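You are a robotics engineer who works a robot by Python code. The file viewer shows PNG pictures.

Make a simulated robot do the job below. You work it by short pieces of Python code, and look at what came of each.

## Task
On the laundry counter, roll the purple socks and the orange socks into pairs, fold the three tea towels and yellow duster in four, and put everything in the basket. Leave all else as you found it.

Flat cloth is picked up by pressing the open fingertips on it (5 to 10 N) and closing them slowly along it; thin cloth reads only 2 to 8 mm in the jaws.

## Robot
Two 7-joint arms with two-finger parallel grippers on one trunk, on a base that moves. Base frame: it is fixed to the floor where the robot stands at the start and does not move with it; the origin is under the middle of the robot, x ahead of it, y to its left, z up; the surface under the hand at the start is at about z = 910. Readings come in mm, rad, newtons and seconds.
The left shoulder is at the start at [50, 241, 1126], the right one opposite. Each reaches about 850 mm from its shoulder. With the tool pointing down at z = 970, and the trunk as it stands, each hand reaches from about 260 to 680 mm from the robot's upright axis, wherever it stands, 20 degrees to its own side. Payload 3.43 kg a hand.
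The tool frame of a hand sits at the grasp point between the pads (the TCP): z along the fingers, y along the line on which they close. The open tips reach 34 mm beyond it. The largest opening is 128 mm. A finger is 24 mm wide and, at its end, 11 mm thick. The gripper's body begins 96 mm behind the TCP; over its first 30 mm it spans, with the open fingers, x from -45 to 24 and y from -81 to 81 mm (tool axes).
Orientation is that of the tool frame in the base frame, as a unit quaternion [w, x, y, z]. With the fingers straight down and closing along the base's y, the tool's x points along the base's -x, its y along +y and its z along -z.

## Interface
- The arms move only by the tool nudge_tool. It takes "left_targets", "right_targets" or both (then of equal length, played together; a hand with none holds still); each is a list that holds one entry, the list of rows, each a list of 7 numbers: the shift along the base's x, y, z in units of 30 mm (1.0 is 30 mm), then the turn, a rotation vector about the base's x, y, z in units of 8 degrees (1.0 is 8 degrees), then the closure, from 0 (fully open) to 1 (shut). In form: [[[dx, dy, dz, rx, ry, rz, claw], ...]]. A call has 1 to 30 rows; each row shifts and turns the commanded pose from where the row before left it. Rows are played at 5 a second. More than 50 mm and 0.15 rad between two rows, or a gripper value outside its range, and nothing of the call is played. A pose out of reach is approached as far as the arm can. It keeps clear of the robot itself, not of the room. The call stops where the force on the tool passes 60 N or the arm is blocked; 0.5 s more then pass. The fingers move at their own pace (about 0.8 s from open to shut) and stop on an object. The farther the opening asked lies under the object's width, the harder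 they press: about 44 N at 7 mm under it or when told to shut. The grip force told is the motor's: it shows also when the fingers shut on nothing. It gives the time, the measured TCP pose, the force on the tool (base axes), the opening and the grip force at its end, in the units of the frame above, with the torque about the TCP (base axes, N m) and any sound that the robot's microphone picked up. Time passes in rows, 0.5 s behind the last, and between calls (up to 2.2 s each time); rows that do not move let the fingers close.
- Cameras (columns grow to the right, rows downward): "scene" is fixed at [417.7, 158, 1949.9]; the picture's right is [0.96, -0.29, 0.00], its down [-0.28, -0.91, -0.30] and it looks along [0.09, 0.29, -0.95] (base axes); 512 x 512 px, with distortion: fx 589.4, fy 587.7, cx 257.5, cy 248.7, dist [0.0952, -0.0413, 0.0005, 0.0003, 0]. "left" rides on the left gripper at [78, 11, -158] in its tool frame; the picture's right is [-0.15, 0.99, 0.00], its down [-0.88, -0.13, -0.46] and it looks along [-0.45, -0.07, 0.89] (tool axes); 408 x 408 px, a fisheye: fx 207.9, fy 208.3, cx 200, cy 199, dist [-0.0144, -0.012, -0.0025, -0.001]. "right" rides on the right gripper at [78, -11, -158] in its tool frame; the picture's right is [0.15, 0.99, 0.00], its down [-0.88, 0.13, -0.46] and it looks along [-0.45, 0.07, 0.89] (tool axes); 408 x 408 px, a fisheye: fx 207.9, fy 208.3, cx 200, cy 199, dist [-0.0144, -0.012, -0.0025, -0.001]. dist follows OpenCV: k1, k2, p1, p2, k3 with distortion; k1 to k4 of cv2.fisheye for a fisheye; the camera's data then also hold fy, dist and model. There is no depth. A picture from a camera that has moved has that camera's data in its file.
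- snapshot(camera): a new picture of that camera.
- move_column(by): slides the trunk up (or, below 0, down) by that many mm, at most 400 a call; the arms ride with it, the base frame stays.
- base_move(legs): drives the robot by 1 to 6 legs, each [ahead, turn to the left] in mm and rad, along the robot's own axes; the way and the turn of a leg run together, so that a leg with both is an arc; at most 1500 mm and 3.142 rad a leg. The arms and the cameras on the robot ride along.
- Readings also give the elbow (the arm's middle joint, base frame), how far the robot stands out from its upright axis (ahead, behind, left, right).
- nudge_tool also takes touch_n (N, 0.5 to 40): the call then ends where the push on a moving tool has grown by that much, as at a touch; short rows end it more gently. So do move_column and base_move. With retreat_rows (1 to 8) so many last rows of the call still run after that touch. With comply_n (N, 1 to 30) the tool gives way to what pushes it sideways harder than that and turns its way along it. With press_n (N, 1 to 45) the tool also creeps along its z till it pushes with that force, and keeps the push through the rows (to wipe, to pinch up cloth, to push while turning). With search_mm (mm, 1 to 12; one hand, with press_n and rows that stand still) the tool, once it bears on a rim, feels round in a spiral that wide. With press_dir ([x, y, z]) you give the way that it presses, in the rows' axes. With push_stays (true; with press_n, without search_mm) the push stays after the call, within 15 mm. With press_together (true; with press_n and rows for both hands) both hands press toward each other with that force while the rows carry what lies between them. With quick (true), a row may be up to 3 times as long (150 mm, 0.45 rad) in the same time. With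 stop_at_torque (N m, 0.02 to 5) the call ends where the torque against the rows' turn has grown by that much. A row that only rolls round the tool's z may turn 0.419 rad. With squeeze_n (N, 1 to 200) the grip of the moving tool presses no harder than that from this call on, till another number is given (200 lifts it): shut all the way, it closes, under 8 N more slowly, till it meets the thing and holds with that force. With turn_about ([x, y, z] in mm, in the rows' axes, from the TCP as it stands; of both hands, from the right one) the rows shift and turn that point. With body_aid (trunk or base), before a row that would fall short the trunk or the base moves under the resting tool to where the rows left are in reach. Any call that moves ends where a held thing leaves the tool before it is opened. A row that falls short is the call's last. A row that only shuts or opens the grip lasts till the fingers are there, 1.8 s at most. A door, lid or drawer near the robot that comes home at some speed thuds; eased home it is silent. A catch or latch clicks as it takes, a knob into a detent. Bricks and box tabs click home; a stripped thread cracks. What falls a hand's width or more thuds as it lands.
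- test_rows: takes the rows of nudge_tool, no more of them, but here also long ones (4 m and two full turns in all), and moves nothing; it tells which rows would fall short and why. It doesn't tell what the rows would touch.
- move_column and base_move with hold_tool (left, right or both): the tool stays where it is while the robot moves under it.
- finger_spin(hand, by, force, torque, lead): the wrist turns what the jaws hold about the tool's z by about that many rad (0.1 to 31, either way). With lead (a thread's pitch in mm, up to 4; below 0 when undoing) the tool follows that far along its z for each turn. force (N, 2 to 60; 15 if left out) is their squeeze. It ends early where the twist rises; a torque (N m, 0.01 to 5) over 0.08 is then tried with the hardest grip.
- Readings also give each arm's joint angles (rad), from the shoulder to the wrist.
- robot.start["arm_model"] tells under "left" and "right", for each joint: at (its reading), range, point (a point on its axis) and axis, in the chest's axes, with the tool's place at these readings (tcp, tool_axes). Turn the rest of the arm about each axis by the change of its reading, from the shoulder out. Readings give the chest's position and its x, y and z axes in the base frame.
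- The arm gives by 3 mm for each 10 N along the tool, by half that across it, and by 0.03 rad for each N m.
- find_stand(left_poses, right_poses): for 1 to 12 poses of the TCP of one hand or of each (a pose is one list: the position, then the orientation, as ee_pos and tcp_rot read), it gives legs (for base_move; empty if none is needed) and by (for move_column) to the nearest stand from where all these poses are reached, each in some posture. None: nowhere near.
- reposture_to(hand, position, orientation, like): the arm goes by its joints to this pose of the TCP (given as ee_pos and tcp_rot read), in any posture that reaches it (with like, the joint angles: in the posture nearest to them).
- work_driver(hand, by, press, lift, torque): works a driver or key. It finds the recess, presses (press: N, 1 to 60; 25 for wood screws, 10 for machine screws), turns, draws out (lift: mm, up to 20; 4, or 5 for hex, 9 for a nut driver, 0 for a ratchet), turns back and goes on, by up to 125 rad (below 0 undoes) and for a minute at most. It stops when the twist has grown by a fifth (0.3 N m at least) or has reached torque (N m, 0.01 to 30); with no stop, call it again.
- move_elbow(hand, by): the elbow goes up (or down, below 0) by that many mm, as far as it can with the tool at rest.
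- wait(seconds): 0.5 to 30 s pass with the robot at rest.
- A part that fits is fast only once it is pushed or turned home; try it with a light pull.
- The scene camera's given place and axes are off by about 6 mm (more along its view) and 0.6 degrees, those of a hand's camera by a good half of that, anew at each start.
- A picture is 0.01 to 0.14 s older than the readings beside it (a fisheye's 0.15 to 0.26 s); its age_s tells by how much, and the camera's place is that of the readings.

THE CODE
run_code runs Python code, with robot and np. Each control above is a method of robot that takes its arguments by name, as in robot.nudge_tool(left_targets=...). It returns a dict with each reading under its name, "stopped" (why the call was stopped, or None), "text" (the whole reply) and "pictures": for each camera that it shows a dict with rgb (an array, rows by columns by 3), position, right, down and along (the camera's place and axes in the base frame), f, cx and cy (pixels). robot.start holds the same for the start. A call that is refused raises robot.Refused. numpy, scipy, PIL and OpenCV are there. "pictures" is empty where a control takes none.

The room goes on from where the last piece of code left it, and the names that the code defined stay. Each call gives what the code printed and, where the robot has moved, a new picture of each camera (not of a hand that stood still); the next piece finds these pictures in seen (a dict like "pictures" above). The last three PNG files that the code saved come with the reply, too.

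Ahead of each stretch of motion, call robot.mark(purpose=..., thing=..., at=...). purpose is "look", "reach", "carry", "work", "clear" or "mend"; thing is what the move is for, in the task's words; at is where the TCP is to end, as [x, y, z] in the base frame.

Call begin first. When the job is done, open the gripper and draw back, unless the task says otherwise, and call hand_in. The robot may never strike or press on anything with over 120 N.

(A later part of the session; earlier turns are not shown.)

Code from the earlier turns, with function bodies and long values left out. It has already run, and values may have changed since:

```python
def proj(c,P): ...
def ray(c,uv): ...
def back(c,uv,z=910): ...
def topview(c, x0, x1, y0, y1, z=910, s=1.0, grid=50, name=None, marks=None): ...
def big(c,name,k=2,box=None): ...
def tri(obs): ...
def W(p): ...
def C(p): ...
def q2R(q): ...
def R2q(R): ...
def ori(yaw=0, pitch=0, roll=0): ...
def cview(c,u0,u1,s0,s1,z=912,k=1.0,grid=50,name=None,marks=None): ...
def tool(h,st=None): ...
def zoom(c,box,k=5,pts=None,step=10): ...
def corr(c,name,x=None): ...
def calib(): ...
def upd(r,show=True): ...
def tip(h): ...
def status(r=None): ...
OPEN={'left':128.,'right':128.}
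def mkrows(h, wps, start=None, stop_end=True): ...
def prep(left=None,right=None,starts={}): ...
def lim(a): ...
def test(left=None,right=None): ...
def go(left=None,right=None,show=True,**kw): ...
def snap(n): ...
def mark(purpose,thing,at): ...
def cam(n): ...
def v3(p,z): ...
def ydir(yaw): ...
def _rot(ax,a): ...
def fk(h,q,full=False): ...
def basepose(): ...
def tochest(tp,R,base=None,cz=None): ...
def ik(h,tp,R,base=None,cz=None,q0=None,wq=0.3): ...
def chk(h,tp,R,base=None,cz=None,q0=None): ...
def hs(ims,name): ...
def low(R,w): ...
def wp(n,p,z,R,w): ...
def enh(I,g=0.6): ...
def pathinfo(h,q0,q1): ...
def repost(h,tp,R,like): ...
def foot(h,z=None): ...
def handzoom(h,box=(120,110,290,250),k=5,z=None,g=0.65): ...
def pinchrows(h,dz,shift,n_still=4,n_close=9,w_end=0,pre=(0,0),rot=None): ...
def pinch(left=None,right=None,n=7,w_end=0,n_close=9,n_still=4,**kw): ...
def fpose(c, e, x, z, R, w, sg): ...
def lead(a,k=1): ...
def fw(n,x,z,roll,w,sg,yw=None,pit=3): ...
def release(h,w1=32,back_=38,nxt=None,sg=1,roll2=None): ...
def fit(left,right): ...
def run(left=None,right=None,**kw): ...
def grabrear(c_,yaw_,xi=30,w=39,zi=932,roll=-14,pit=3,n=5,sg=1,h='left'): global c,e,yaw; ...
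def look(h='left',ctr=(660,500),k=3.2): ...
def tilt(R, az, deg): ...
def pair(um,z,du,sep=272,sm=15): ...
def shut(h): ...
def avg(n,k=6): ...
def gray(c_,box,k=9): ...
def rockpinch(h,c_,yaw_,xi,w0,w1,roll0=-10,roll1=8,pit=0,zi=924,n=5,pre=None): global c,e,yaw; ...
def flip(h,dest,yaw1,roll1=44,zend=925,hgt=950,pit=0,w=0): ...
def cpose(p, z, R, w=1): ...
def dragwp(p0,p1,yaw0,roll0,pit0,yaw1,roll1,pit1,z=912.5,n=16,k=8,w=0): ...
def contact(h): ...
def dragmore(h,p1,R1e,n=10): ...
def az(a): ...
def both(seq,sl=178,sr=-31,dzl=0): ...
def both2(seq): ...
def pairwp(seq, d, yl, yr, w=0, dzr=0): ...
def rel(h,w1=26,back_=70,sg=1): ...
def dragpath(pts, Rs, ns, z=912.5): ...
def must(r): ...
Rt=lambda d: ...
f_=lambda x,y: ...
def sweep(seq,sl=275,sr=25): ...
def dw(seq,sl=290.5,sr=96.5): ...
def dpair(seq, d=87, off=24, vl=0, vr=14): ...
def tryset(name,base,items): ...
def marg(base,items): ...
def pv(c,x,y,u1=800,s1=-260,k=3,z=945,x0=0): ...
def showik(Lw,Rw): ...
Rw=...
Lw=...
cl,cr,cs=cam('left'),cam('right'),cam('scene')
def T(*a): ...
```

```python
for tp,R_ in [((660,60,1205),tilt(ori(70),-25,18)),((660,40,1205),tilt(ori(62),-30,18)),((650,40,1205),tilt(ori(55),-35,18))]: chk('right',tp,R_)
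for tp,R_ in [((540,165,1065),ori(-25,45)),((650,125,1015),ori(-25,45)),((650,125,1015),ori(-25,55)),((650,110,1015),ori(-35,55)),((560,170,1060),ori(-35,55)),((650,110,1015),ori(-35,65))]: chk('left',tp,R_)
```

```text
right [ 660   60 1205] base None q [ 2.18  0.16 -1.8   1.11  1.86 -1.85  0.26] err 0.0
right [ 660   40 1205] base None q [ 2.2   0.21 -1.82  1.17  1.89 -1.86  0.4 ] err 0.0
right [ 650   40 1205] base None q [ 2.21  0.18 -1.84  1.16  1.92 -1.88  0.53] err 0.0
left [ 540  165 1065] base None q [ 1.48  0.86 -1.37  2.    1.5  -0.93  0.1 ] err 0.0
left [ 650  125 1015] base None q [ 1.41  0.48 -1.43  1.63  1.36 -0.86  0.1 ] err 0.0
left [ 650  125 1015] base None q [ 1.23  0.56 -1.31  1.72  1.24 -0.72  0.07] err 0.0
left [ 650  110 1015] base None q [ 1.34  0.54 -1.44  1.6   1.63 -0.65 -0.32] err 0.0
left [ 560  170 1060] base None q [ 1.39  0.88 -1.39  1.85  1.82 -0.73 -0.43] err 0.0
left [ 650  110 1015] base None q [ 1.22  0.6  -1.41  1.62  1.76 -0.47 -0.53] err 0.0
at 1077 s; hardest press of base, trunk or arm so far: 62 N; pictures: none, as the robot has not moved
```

```python
mark('mend','yellow duster',(660,45,1200))
Rw=[(14,np.array([660,45,1245.]),tilt(ori(64),-30,18),0),(3,np.array([660,45,1245.]),None,0),(6,np.array([660,45,1200.]),None,0)]
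Lw=[(14,np.array([520,190,1070.]),ori(-30,50),60),(3,np.array([535,183,1070.]),ori(-28,52),60),(6,np.array([565,168,1070.]),ori(-27,52),60)]
must(run(left=Lw,right=Rw))
robot.wait(seconds=1.0)
avg('right',3); avg('left',4); avg('scene',3)
hs([enh(zoom(cam('left'),(150,140,270,265),8,step=10),0.9),enh(zoom(cam('right'),(160,125,270,235),9,step=10),0.9)],'a.png')
p=proj(cam('scene'),W(np.array([[660,90,1020.]])))[0]; x,y=int(p[0])//10*10,int(p[1])//10*10
enh(zoom(cam('scene'),(x-50,y-50,x+50,y+50),9,step=10),0.9).save('b.png')
```

```text
| left joints allow a turn about the tool's z of: [2.967, -2.967]
  | right joints allow a turn about the tool's z of: [2.793, -3.316]
  | hardest press of base, trunk or arm so far: 62 N
  | stops so far: 3
left tip [ 565.   168.9 1069.9] yaw/roll/pitch [-26.9  -0.2  52. ] w 61.4 F [-1.3  0.6 -1.6] g 0.1 q [ 1.5   0.86 -1.47  1.93  1.58 -0.73 -0.04]
right tip [ 660.7   44.8 1200.2] yaw/roll/pitch [ 64.1 -18.   -0.9] w 2.6 F [-1.   0.3 -0.1] g 7.7 q [ 2.25  0.19 -1.94  1.17  1.97 -1.78  0.35]
t 1081.8 base [ 152. -157.] 35.8 chest z 1232.3
at 1083 s; hardest press of base, trunk or arm so far: 62 N; pictures: scene, right, left, a.png, b.png
```

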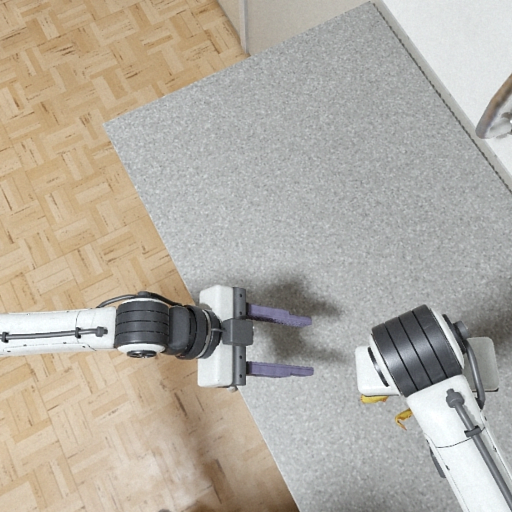

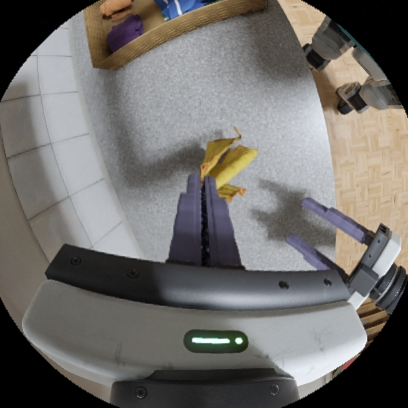

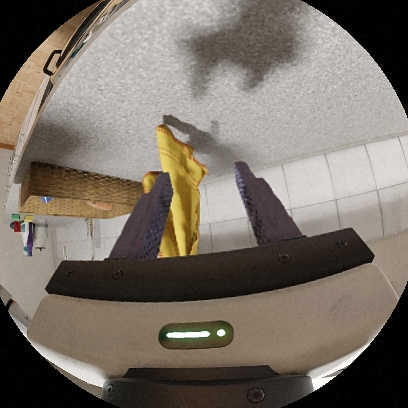

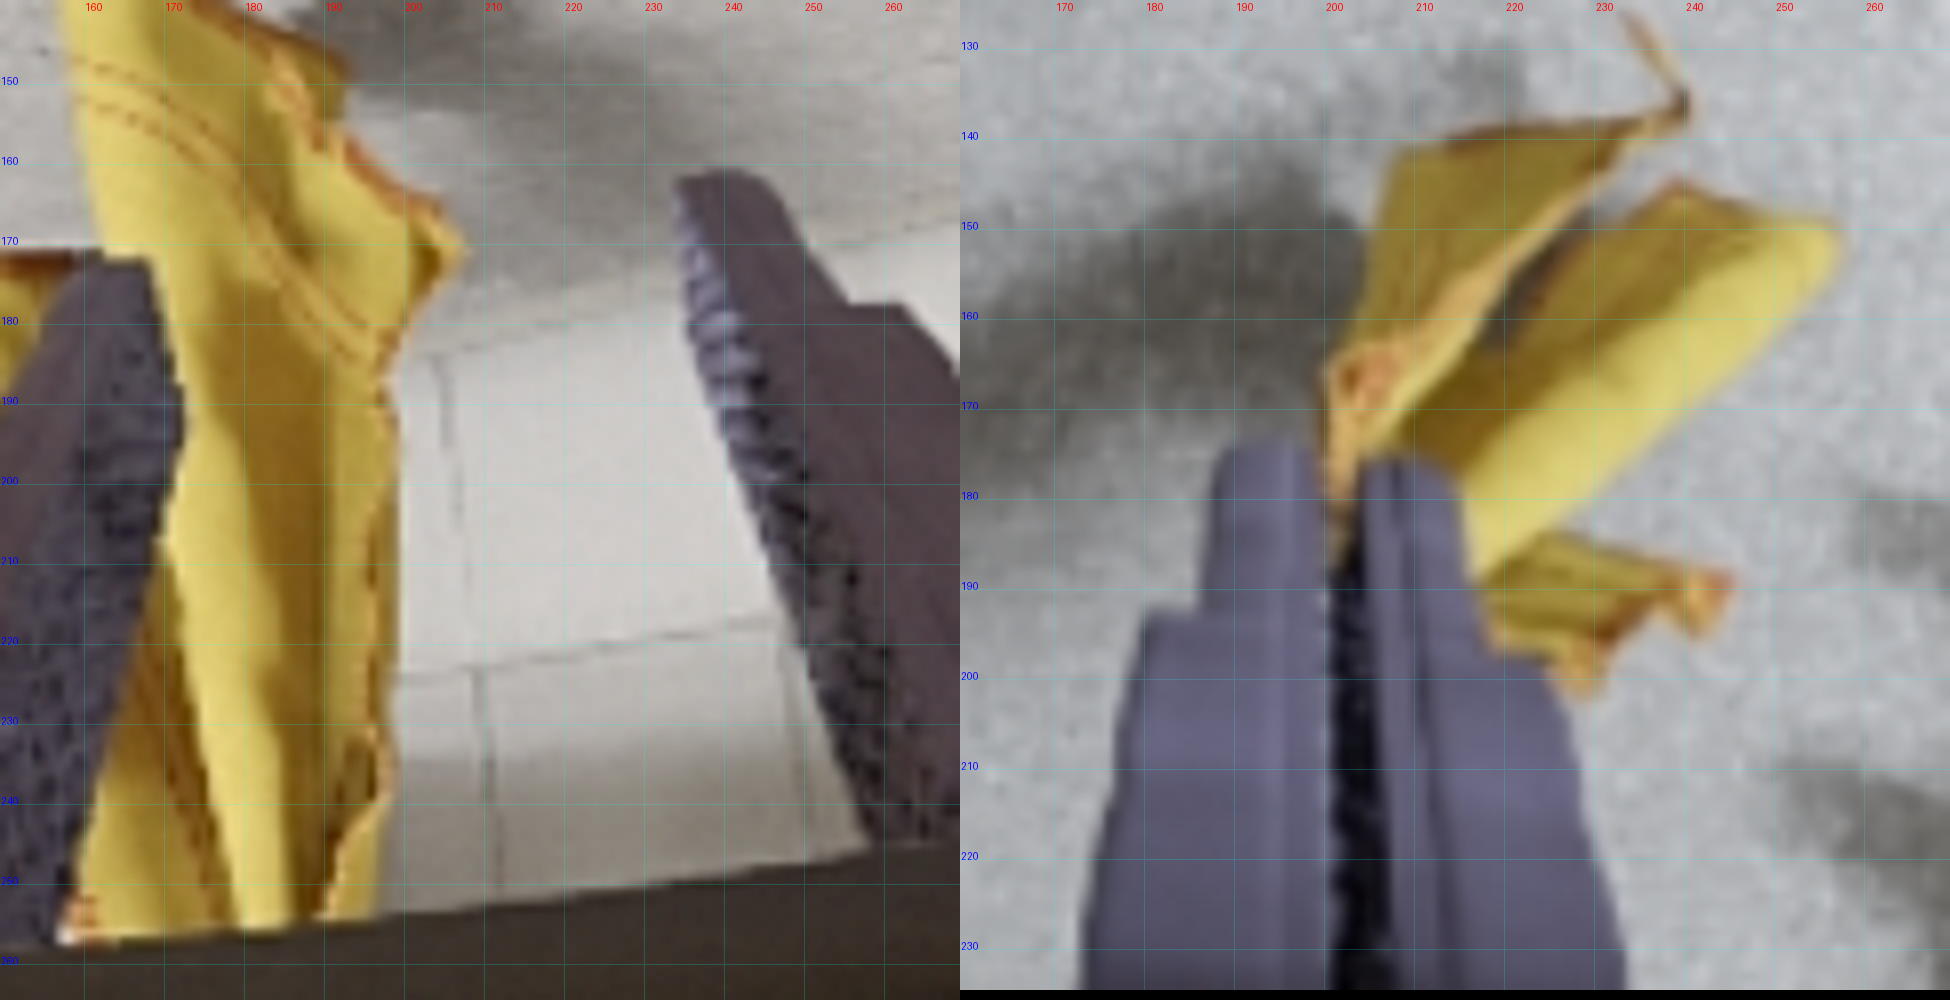

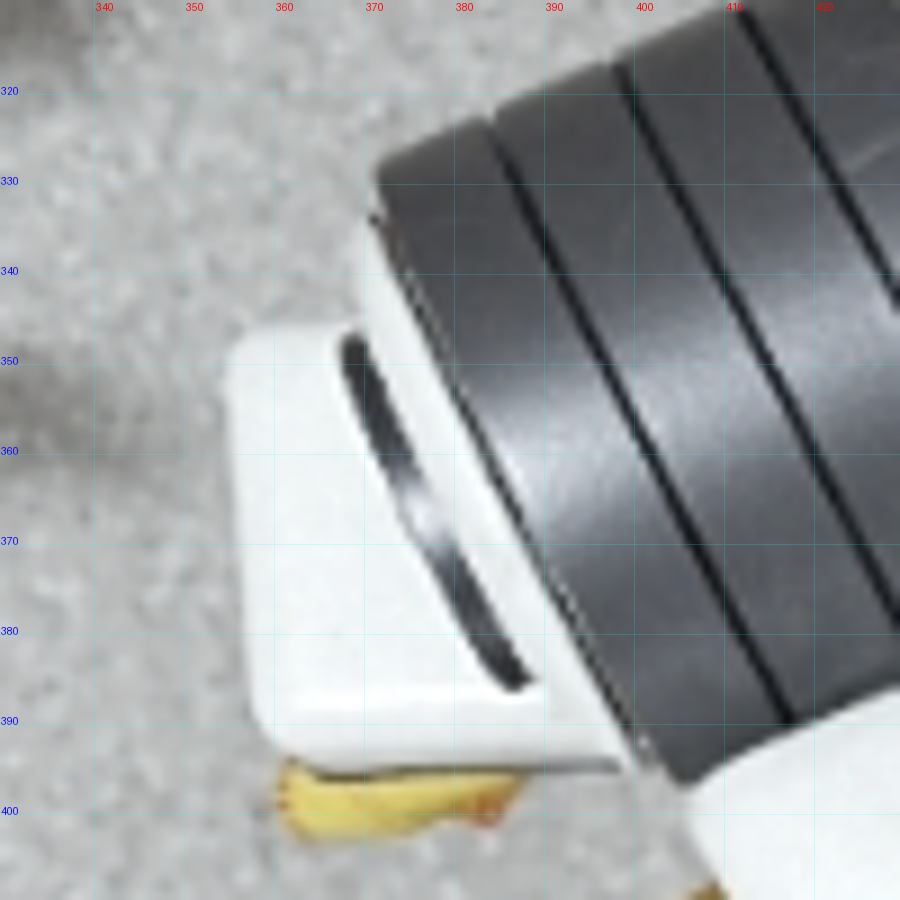

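```python
avg('right',8); avg('left',8)
cl,cr=cam('left'),cam('right')
for a in [(204,165),(207.5,171),(198,186),(197,238),(190,156),(192,148)]:
    for b in [(245.5,188.5),(242,195.5),(229,202),(225,184)]:
        X,e=T((cl,a),(cr,b))
        if e[0]<6: print(a,b,X,e)
print('bottom',T((cl,(163,124)),(cr,(239,144.5))),'fold2',T((cl,(157,127)),(cr,(257,151))))
hs([enh(zoom(cam('left'),(135,110,235,220),9,step=10),0.9),enh(zoom(cam('right'),(205,170,255,215),18,step=10),0.9)],'a.png')
```

```text
(204, 165) (245.5, 188.5) [ 653.2  119.  1017.7] [4.3 4.3]
(204, 165) (242, 195.5) [ 657.7  124.3 1020.2] [3.1 3.1]
(204, 165) (225, 184) [ 690.5  103.1 1004.6] [0.2 0.2]
(207.5, 171) (242, 195.5) [ 658.4  124.6 1028.5] [0.7 0.7]
(207.5, 171) (225, 184) [ 690.4  103.9 1014.5] [4. 4.]
(198, 186) (245.5, 188.5) [ 647.4  108.4 1048.9] [3.8 3.8]
(198, 186) (242, 195.5) [ 651.5  113.2 1051.2] [2.9 2.9]
(198, 186) (225, 184) [ 680.4   92.7 1040.9] [0.3 0.3]
(197, 238) (229, 202) [ 657.8   94.7 1124.5] [0.8 0.8]
bottom (array([659.7,  43.9, 908.9]), array([0.2, 0.2])) fold2 (array([620.6,  62.8, 940.9]), array([0.4, 0.4]))
at 1083 s; hardest press of base, trunk or arm so far: 62 N; pictures: a.png
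```

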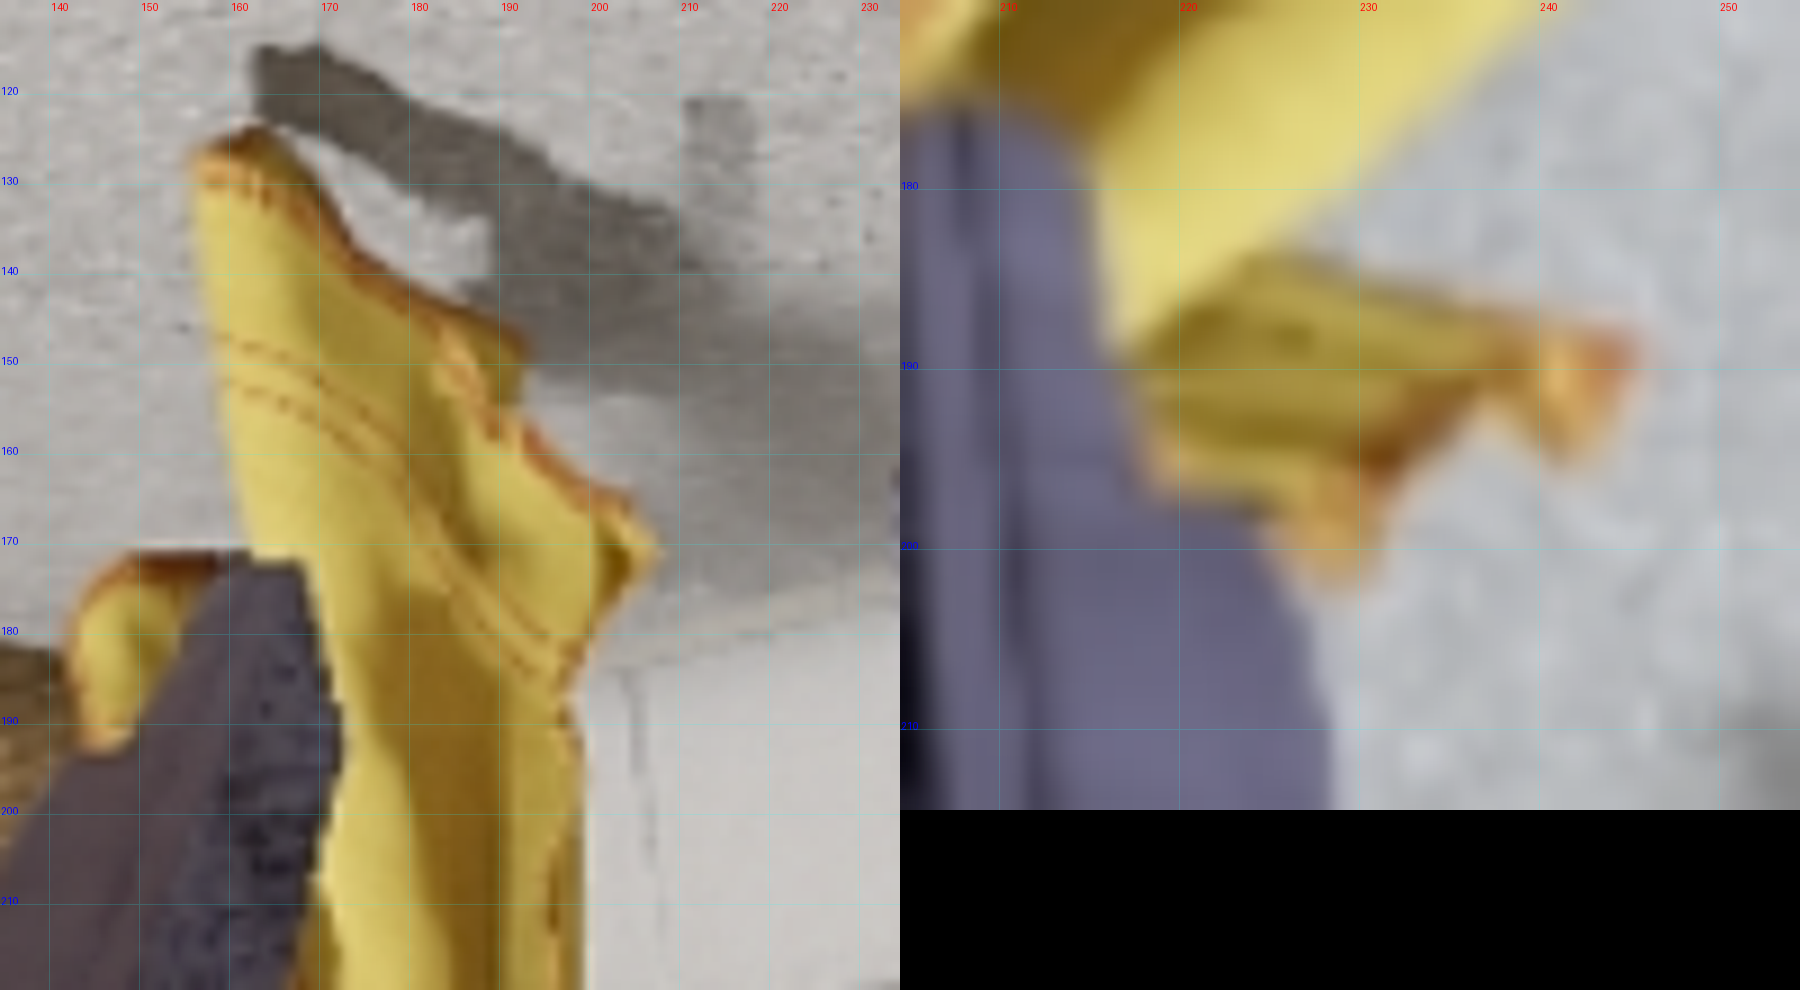

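```python
Rg=ori(-26,62); dz=C(Rg.apply([0,0,1])); G=np.array([677,109,1022.]); print(dz)
mark('mend','yellow duster',G)
must(run(left=[(6,G-42*dz,Rg,42)]))
avg('right',6); avg('left',6)
cl,cr=cam('left'),cam('right')
p_,R_=tool('left'); F=np.array([p_+R_.apply([x,sg*21,34+42]) for sg in(-1,1) for x in(-12,12)])
hs([enh(zoom(cl,(140,120,260,230),8,pts=proj(cl,F),step=10),0.9),enh(zoom(cr,(195,145,295,240),9,pts=proj(cr,F),step=10),0.9)],'a.png')
```

```text
[ 0.79358804 -0.38705875 -0.46947156]
  | left joints allow a turn about the tool's z of: [6.283, -3.665]
  | hardest press of base, trunk or arm so far: 62 N
  | stops so far: 3
left tip [ 643.3  124.6 1041.7] yaw/roll/pitch [-26.3  -0.1  61.9] w 42.4 F [-2.9  1.2 -1.2] g 0.1 q [ 1.38  0.64 -1.52  1.77  1.32 -0.46  0.09]
right tip [ 660.6   45.  1200.1] yaw/roll/pitch [ 64.1 -18.   -0.9] w 2.6 F [-1.1 -0.1 -0.6] g 7.7 q [ 2.26  0.18 -1.96  1.17  1.99 -1.78  0.34]
t 1084.6 base [ 152. -157.] 35.8 chest z 1229.8
at 1085 s; hardest press of base, trunk or arm so far: 62 N; pictures: scene, left, a.png
```

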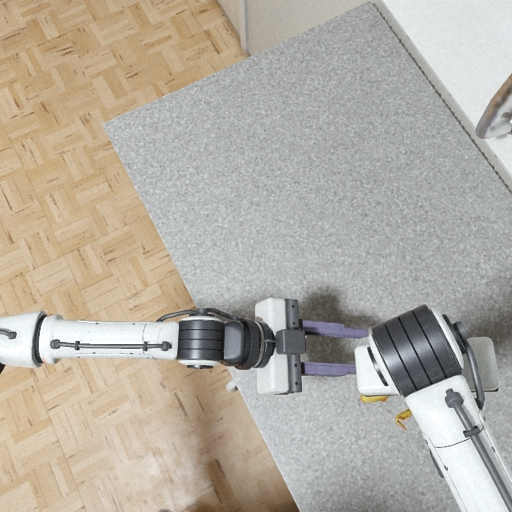

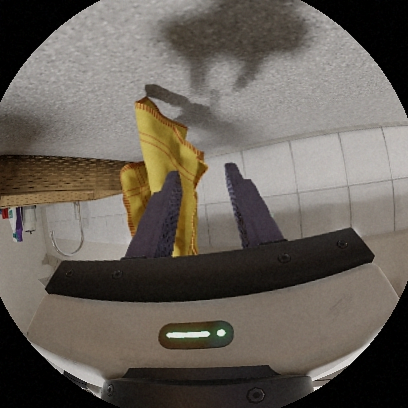

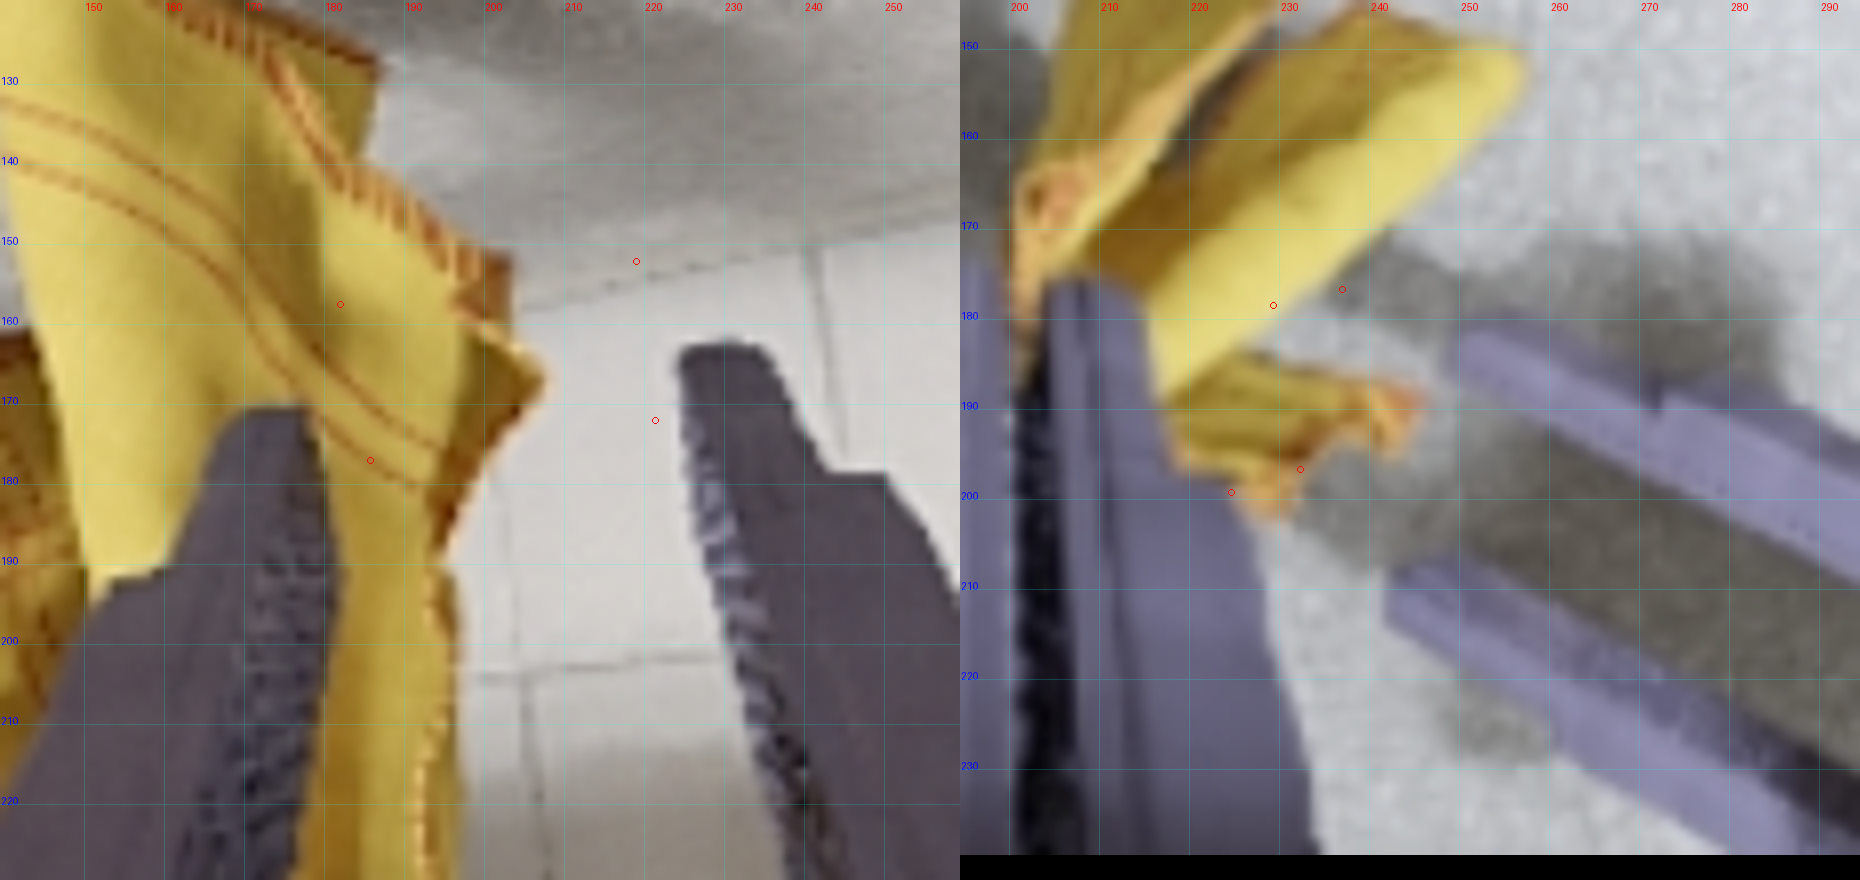

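```python
G2=G+np.array([-1,-2.,0])
must(run(left=[(5,G2,Rg,42),(5,G2,Rg,0),(3,G2,Rg,0)]))
avg('right',6); avg('left',6)
cl,cr=cam('left'),cam('right')
hs([enh(zoom(cl,(140,120,260,230),8,step=1000),0.9),enh(zoom(cr,(195,145,295,240),9,step=1000),0.9)],'a.png')
```

```text
| left joints allow a turn about the tool's z of: [6.283, -3.665]
  | hardest press of base, trunk or arm so far: 62 N
  | stops so far: 3
left tip [ 676.1  106.9 1022.2] yaw/roll/pitch [-25.8   0.4  62. ] w 2.1 F [-2.2  1.6 -1.8] g 19.4 q [ 1.34  0.52 -1.52  1.66  1.23 -0.45  0.14]
right tip [ 660.7   44.9 1200.1] yaw/roll/pitch [ 64.1 -18.   -0.9] w 2.6 F [-1.1 -0.1 -0.7] g 7.8 q [ 2.26  0.18 -1.96  1.17  1.99 -1.78  0.34]
t 1097.7 base [ 152. -157.] 35.8 chest z 1229.8
at 1098 s; hardest press of base, trunk or arm so far: 62 N; pictures: scene, left, a.png
```

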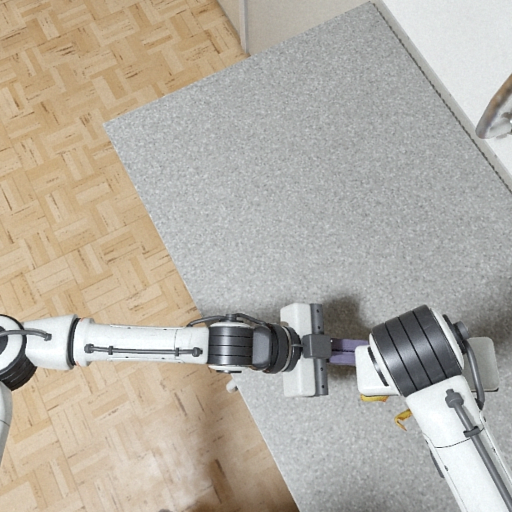

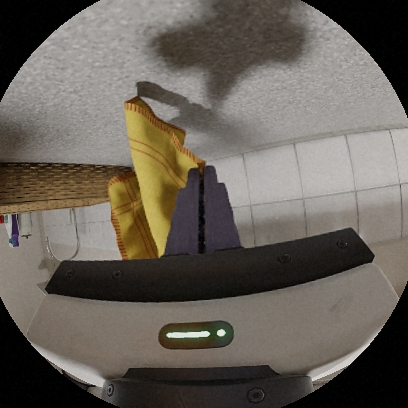

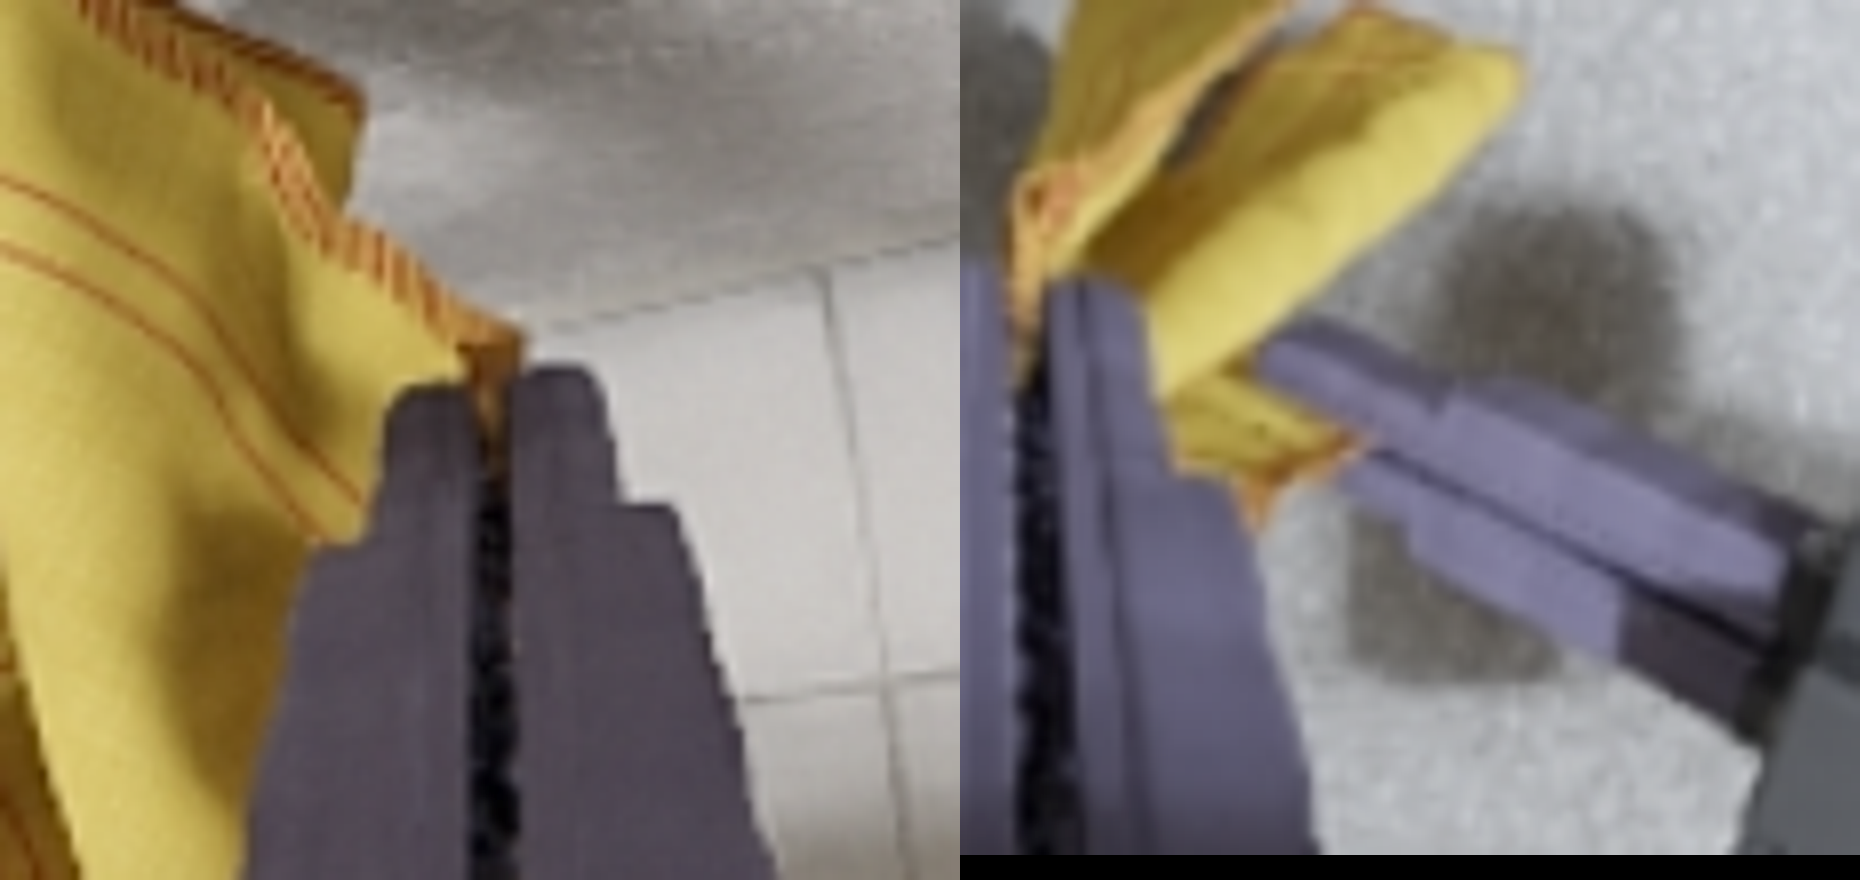

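```python
L2,R2=pairwp([(8,642,130,1175,100,20,14)],200,-180,0)
Lw=[(8,np.array([652,185,1082.]),ori(-50,36),0)]+L2
Rw=[(8,np.array([660,40,1195.]),tilt(ori(82),-5,16),0)]+R2
showik(Lw,Rw)
mark('mend','yellow duster',L2[0][1])
must(run(left=Lw,right=Rw))
robot.wait(seconds=0.6)
avg('right',4); avg('left',4); avg('scene',4)
hs([enh(zoom(cam('left'),(130,110,270,250),7,step=1000),0.9),enh(zoom(cam('right'),(130,110,270,250),7,step=1000),0.9)],'a.png')
enh(zoom(cam('scene'),(280,260,460,460),5,step=1000),0.9).save('b.png')
```

```text
[ 652.  185. 1082.] q2 0.28 q4 0.98 e 0.0 | [ 660.   40. 1195.] q2 0.32 q4 1.35 e 0.0
[ 625.  228. 1175.] q2 0.10 q4 0.88 e 0.0 | [ 659.   32. 1175.] q2 0.47 q4 1.51 e 0.0
  | left joints allow a turn about the tool's z of: [1.745, -4.189]
  | right joints allow a turn about the tool's z of: [3.491, -2.793]
  | hardest press of base, trunk or arm so far: 62 N
  | stops so far: 3
left tip [ 625.6  228.8 1174.2] yaw/roll/pitch [-80.1  13.5  -2.3] w 2.1 F [-0.1 -1.2 -1.7] g 19.7 q [ 1.97  0.08 -1.59  0.86  1.75 -1.63 -1.23]
right tip [ 659.2   32.  1174.8] yaw/roll/pitch [ 99.9 -13.7   2.4] w 2.6 F [-0.2  0.9  0.4] g 7.9 q [ 2.23  0.47 -1.85  1.5   1.92 -1.58 -0.16]
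t 1101.3 base [ 152. -157.] 35.8 chest z 1230.3
at 1103 s; hardest press of base, trunk or arm so far: 62 N; pictures: scene, right, left, a.png, b.png
```

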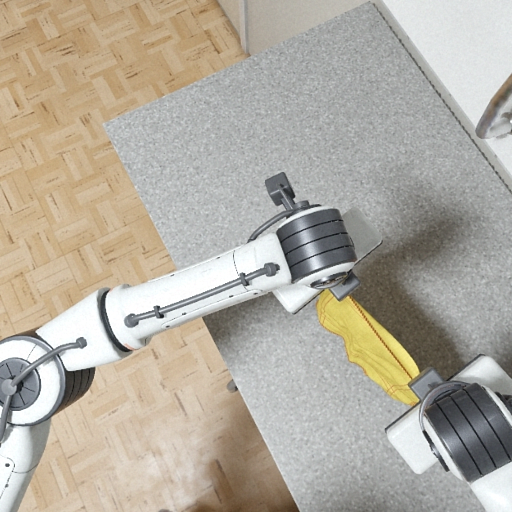

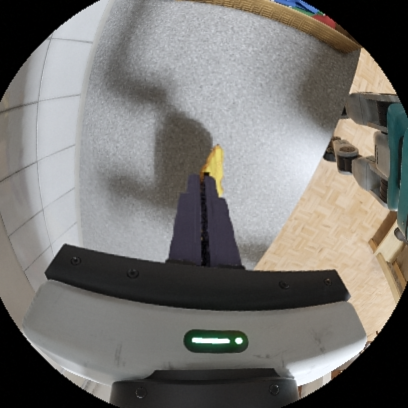

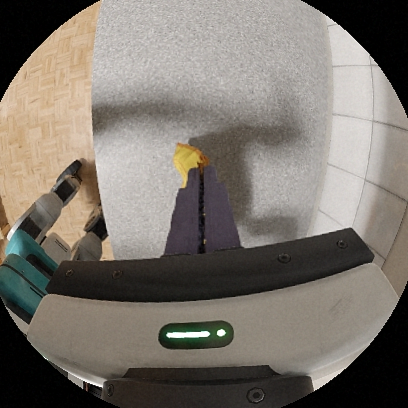

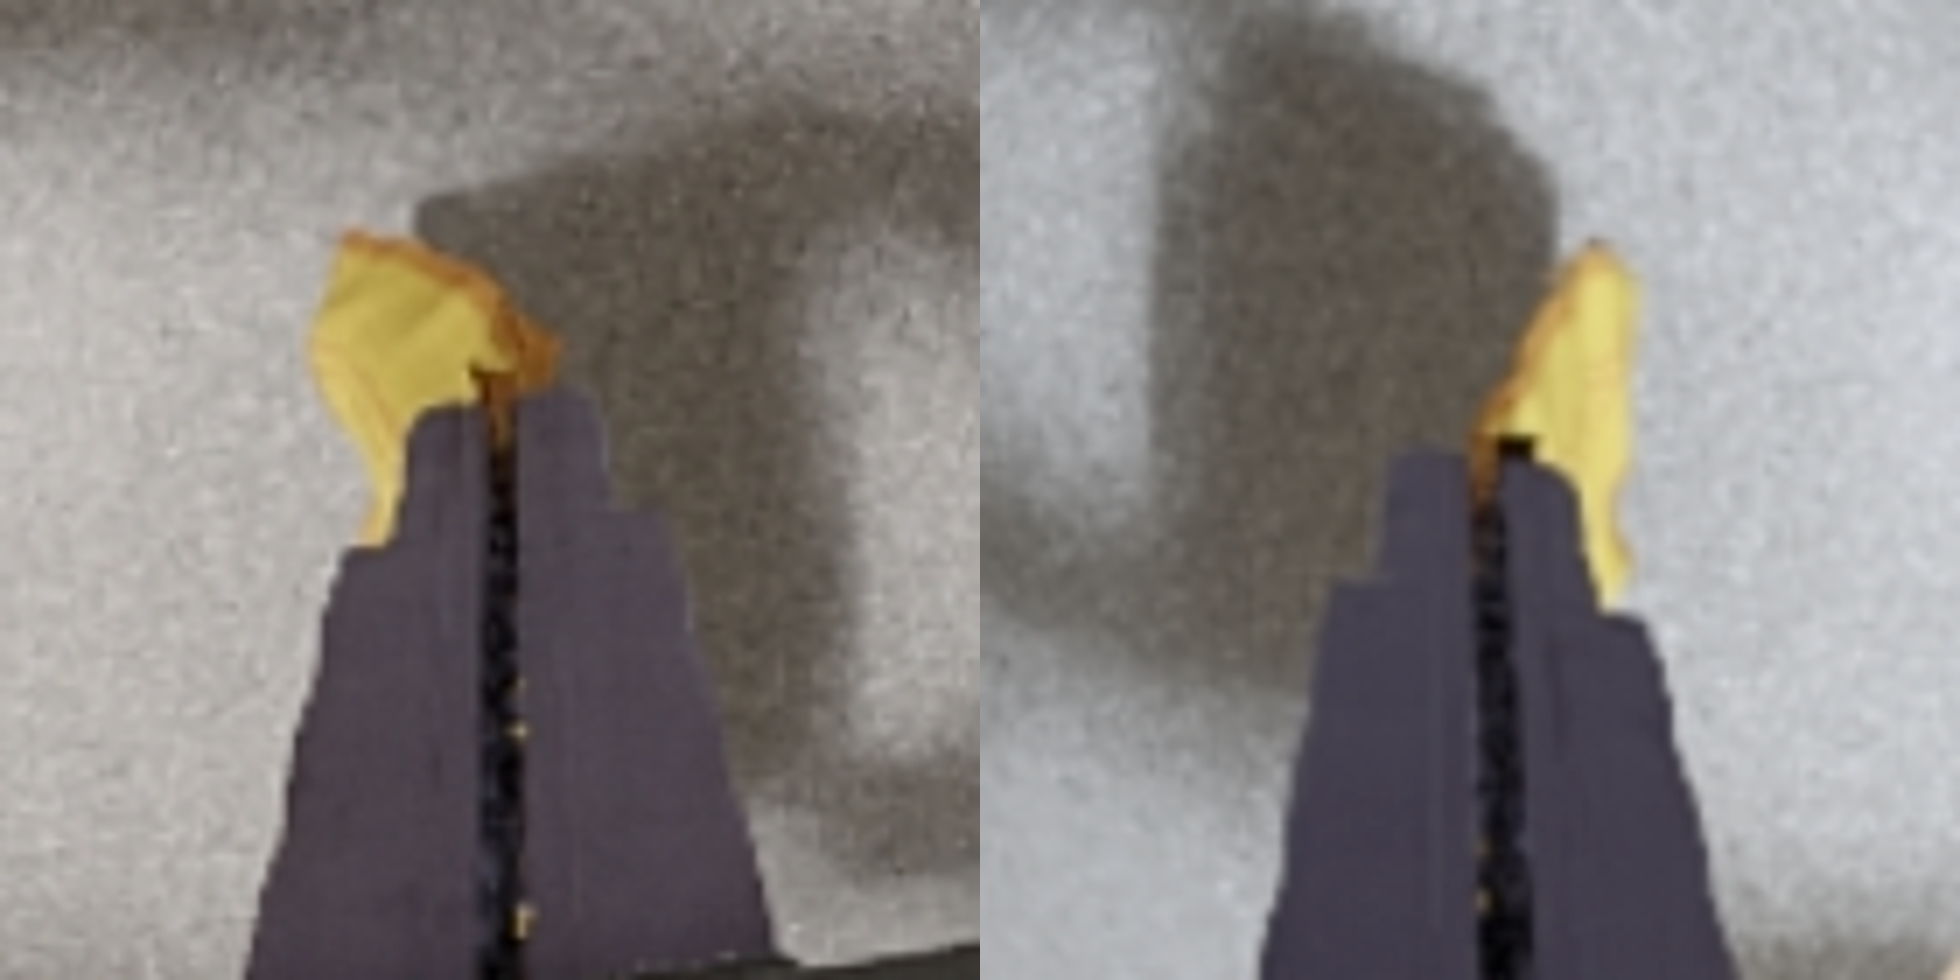

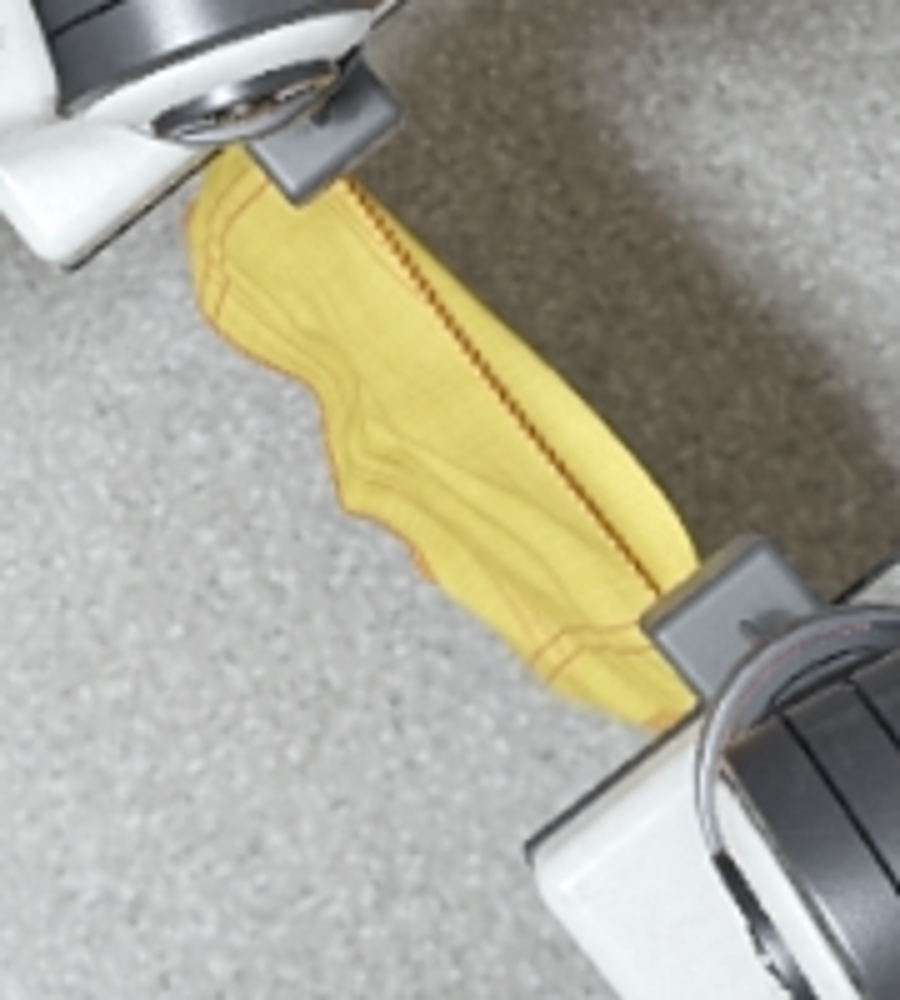

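```python
d=198; S=70
seq=[(6,762,S,1150,90,3,22),(3,748,S,1122,90,0,22),(3,715,S,1106,90,0,22),(3,668,S,1085,90,0,21),(3,620,S,1050,90,0,20),(3,578,S,1002,90,0,20),(3,545,S,955,90,0,20),(3,522,S,930,90,0,20),(3,506,S,921,90,0,20)]
Lw,Rw=pairwp(seq,d,-180,0)
for hd in (20,23):
    print(hd,[ (round(ik('left',a[1],a[2],base=(152,-157,hd))[0][1],2),round(ik('right',b[1],b[2],base=(152,-157,hd))[0][1],2),round(ik('right',b[1],b[2],base=(152,-157,hd))[0][3],2)) for a,b in zip(Lw,Rw)])
```

```text
20 [(np.float64(0.2), np.float64(0.19), np.float64(1.16)), (np.float64(0.3), np.float64(0.2), np.float64(1.26)), (np.float64(0.43), np.float64(0.22), np.float64(1.41)), (np.float64(0.57), np.float64(0.23), np.float64(1.58)), (np.float64(0.7), np.float64(0.22), np.float64(1.74)), (np.float64(0.81), np.float64(0.17), np.float64(1.87)), (np.float64(0.89), np.float64(0.11), np.float64(1.94)), (np.float64(0.94), np.float64(0.06), np.float64(1.97)), (np.float64(0.98), np.float64(0.05), np.float64(1.99))]
23 [(np.float64(0.09), np.float64(0.27), np.float64(1.24)), (np.float64(0.2), np.float64(0.28), np.float64(1.33)), (np.float64(0.34), np.float64(0.3), np.float64(1.48)), (np.float64(0.48), np.float64(0.3), np.float64(1.64)), (np.float64(0.62), np.float64(0.28), np.float64(1.79)), (np.float64(0.73), np.float64(0.23), np.float64(1.92)), (np.float64(0.81), np.float64(0.16), np.float64(1.98)), (np.float64(0.87), np.float64(0.12), np.float64(2.01)), (np.float64(0.9), np.float64(0.08), np.float64(2.03))]
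at 1103 s; hardest press of base, trunk or arm so far: 62 N; pictures: none, as the robot has not moved
```

```python
mark('mend','yellow duster',(506,S,921))
r=must(upd(robot.base_move(legs=[[0,float(np.radians(22-basepose()[2]))]]),show=False))
must(run(left=Lw,right=Rw))
avg('right',6); avg('left',6); avg('scene',6)
hs([enh(cview(cam('left'),470,780,30,230,z=913,k=3.2,grid=20),0.8),enh(cview(cam('right'),470,780,-90,110,z=913,k=3.2,grid=20),0.8)],'a.png')
enh(cview(cam('scene'),470,780,-100,230,z=913,k=3,grid=20),0.9).save('b.png')
```

```text
| left joints allow a turn about the tool's z of: [2.443, -3.665]
  | right joints allow a turn about the tool's z of: [2.269, -3.665]
  | hardest press of base, trunk or arm so far: 62 N
  | stops so far: 3
left tip [506.3 169.1 921.8] yaw/roll/pitch [-90.2  20.1  -0.1] w 2.1 F [-0.4  0.3  0.2] g 19.5 q [ 1.64  0.92 -1.85  2.16  1.18 -1.15 -0.61]
right tip [506.3 -28.5 921.9] yaw/roll/pitch [ 90.1 -19.8   0. ] w 2.6 F [ 1.3 -0.7 -0.7] g 7.4 q [ 1.94  0.02 -2.05  2.01  1.45 -1.23  0.78]
t 1111.4 base [ 152. -155.] 22.2 chest z 1232.3
at 1111 s; hardest press of base, trunk or arm so far: 62 N; pictures: scene, right, left, a.png, b.png
```

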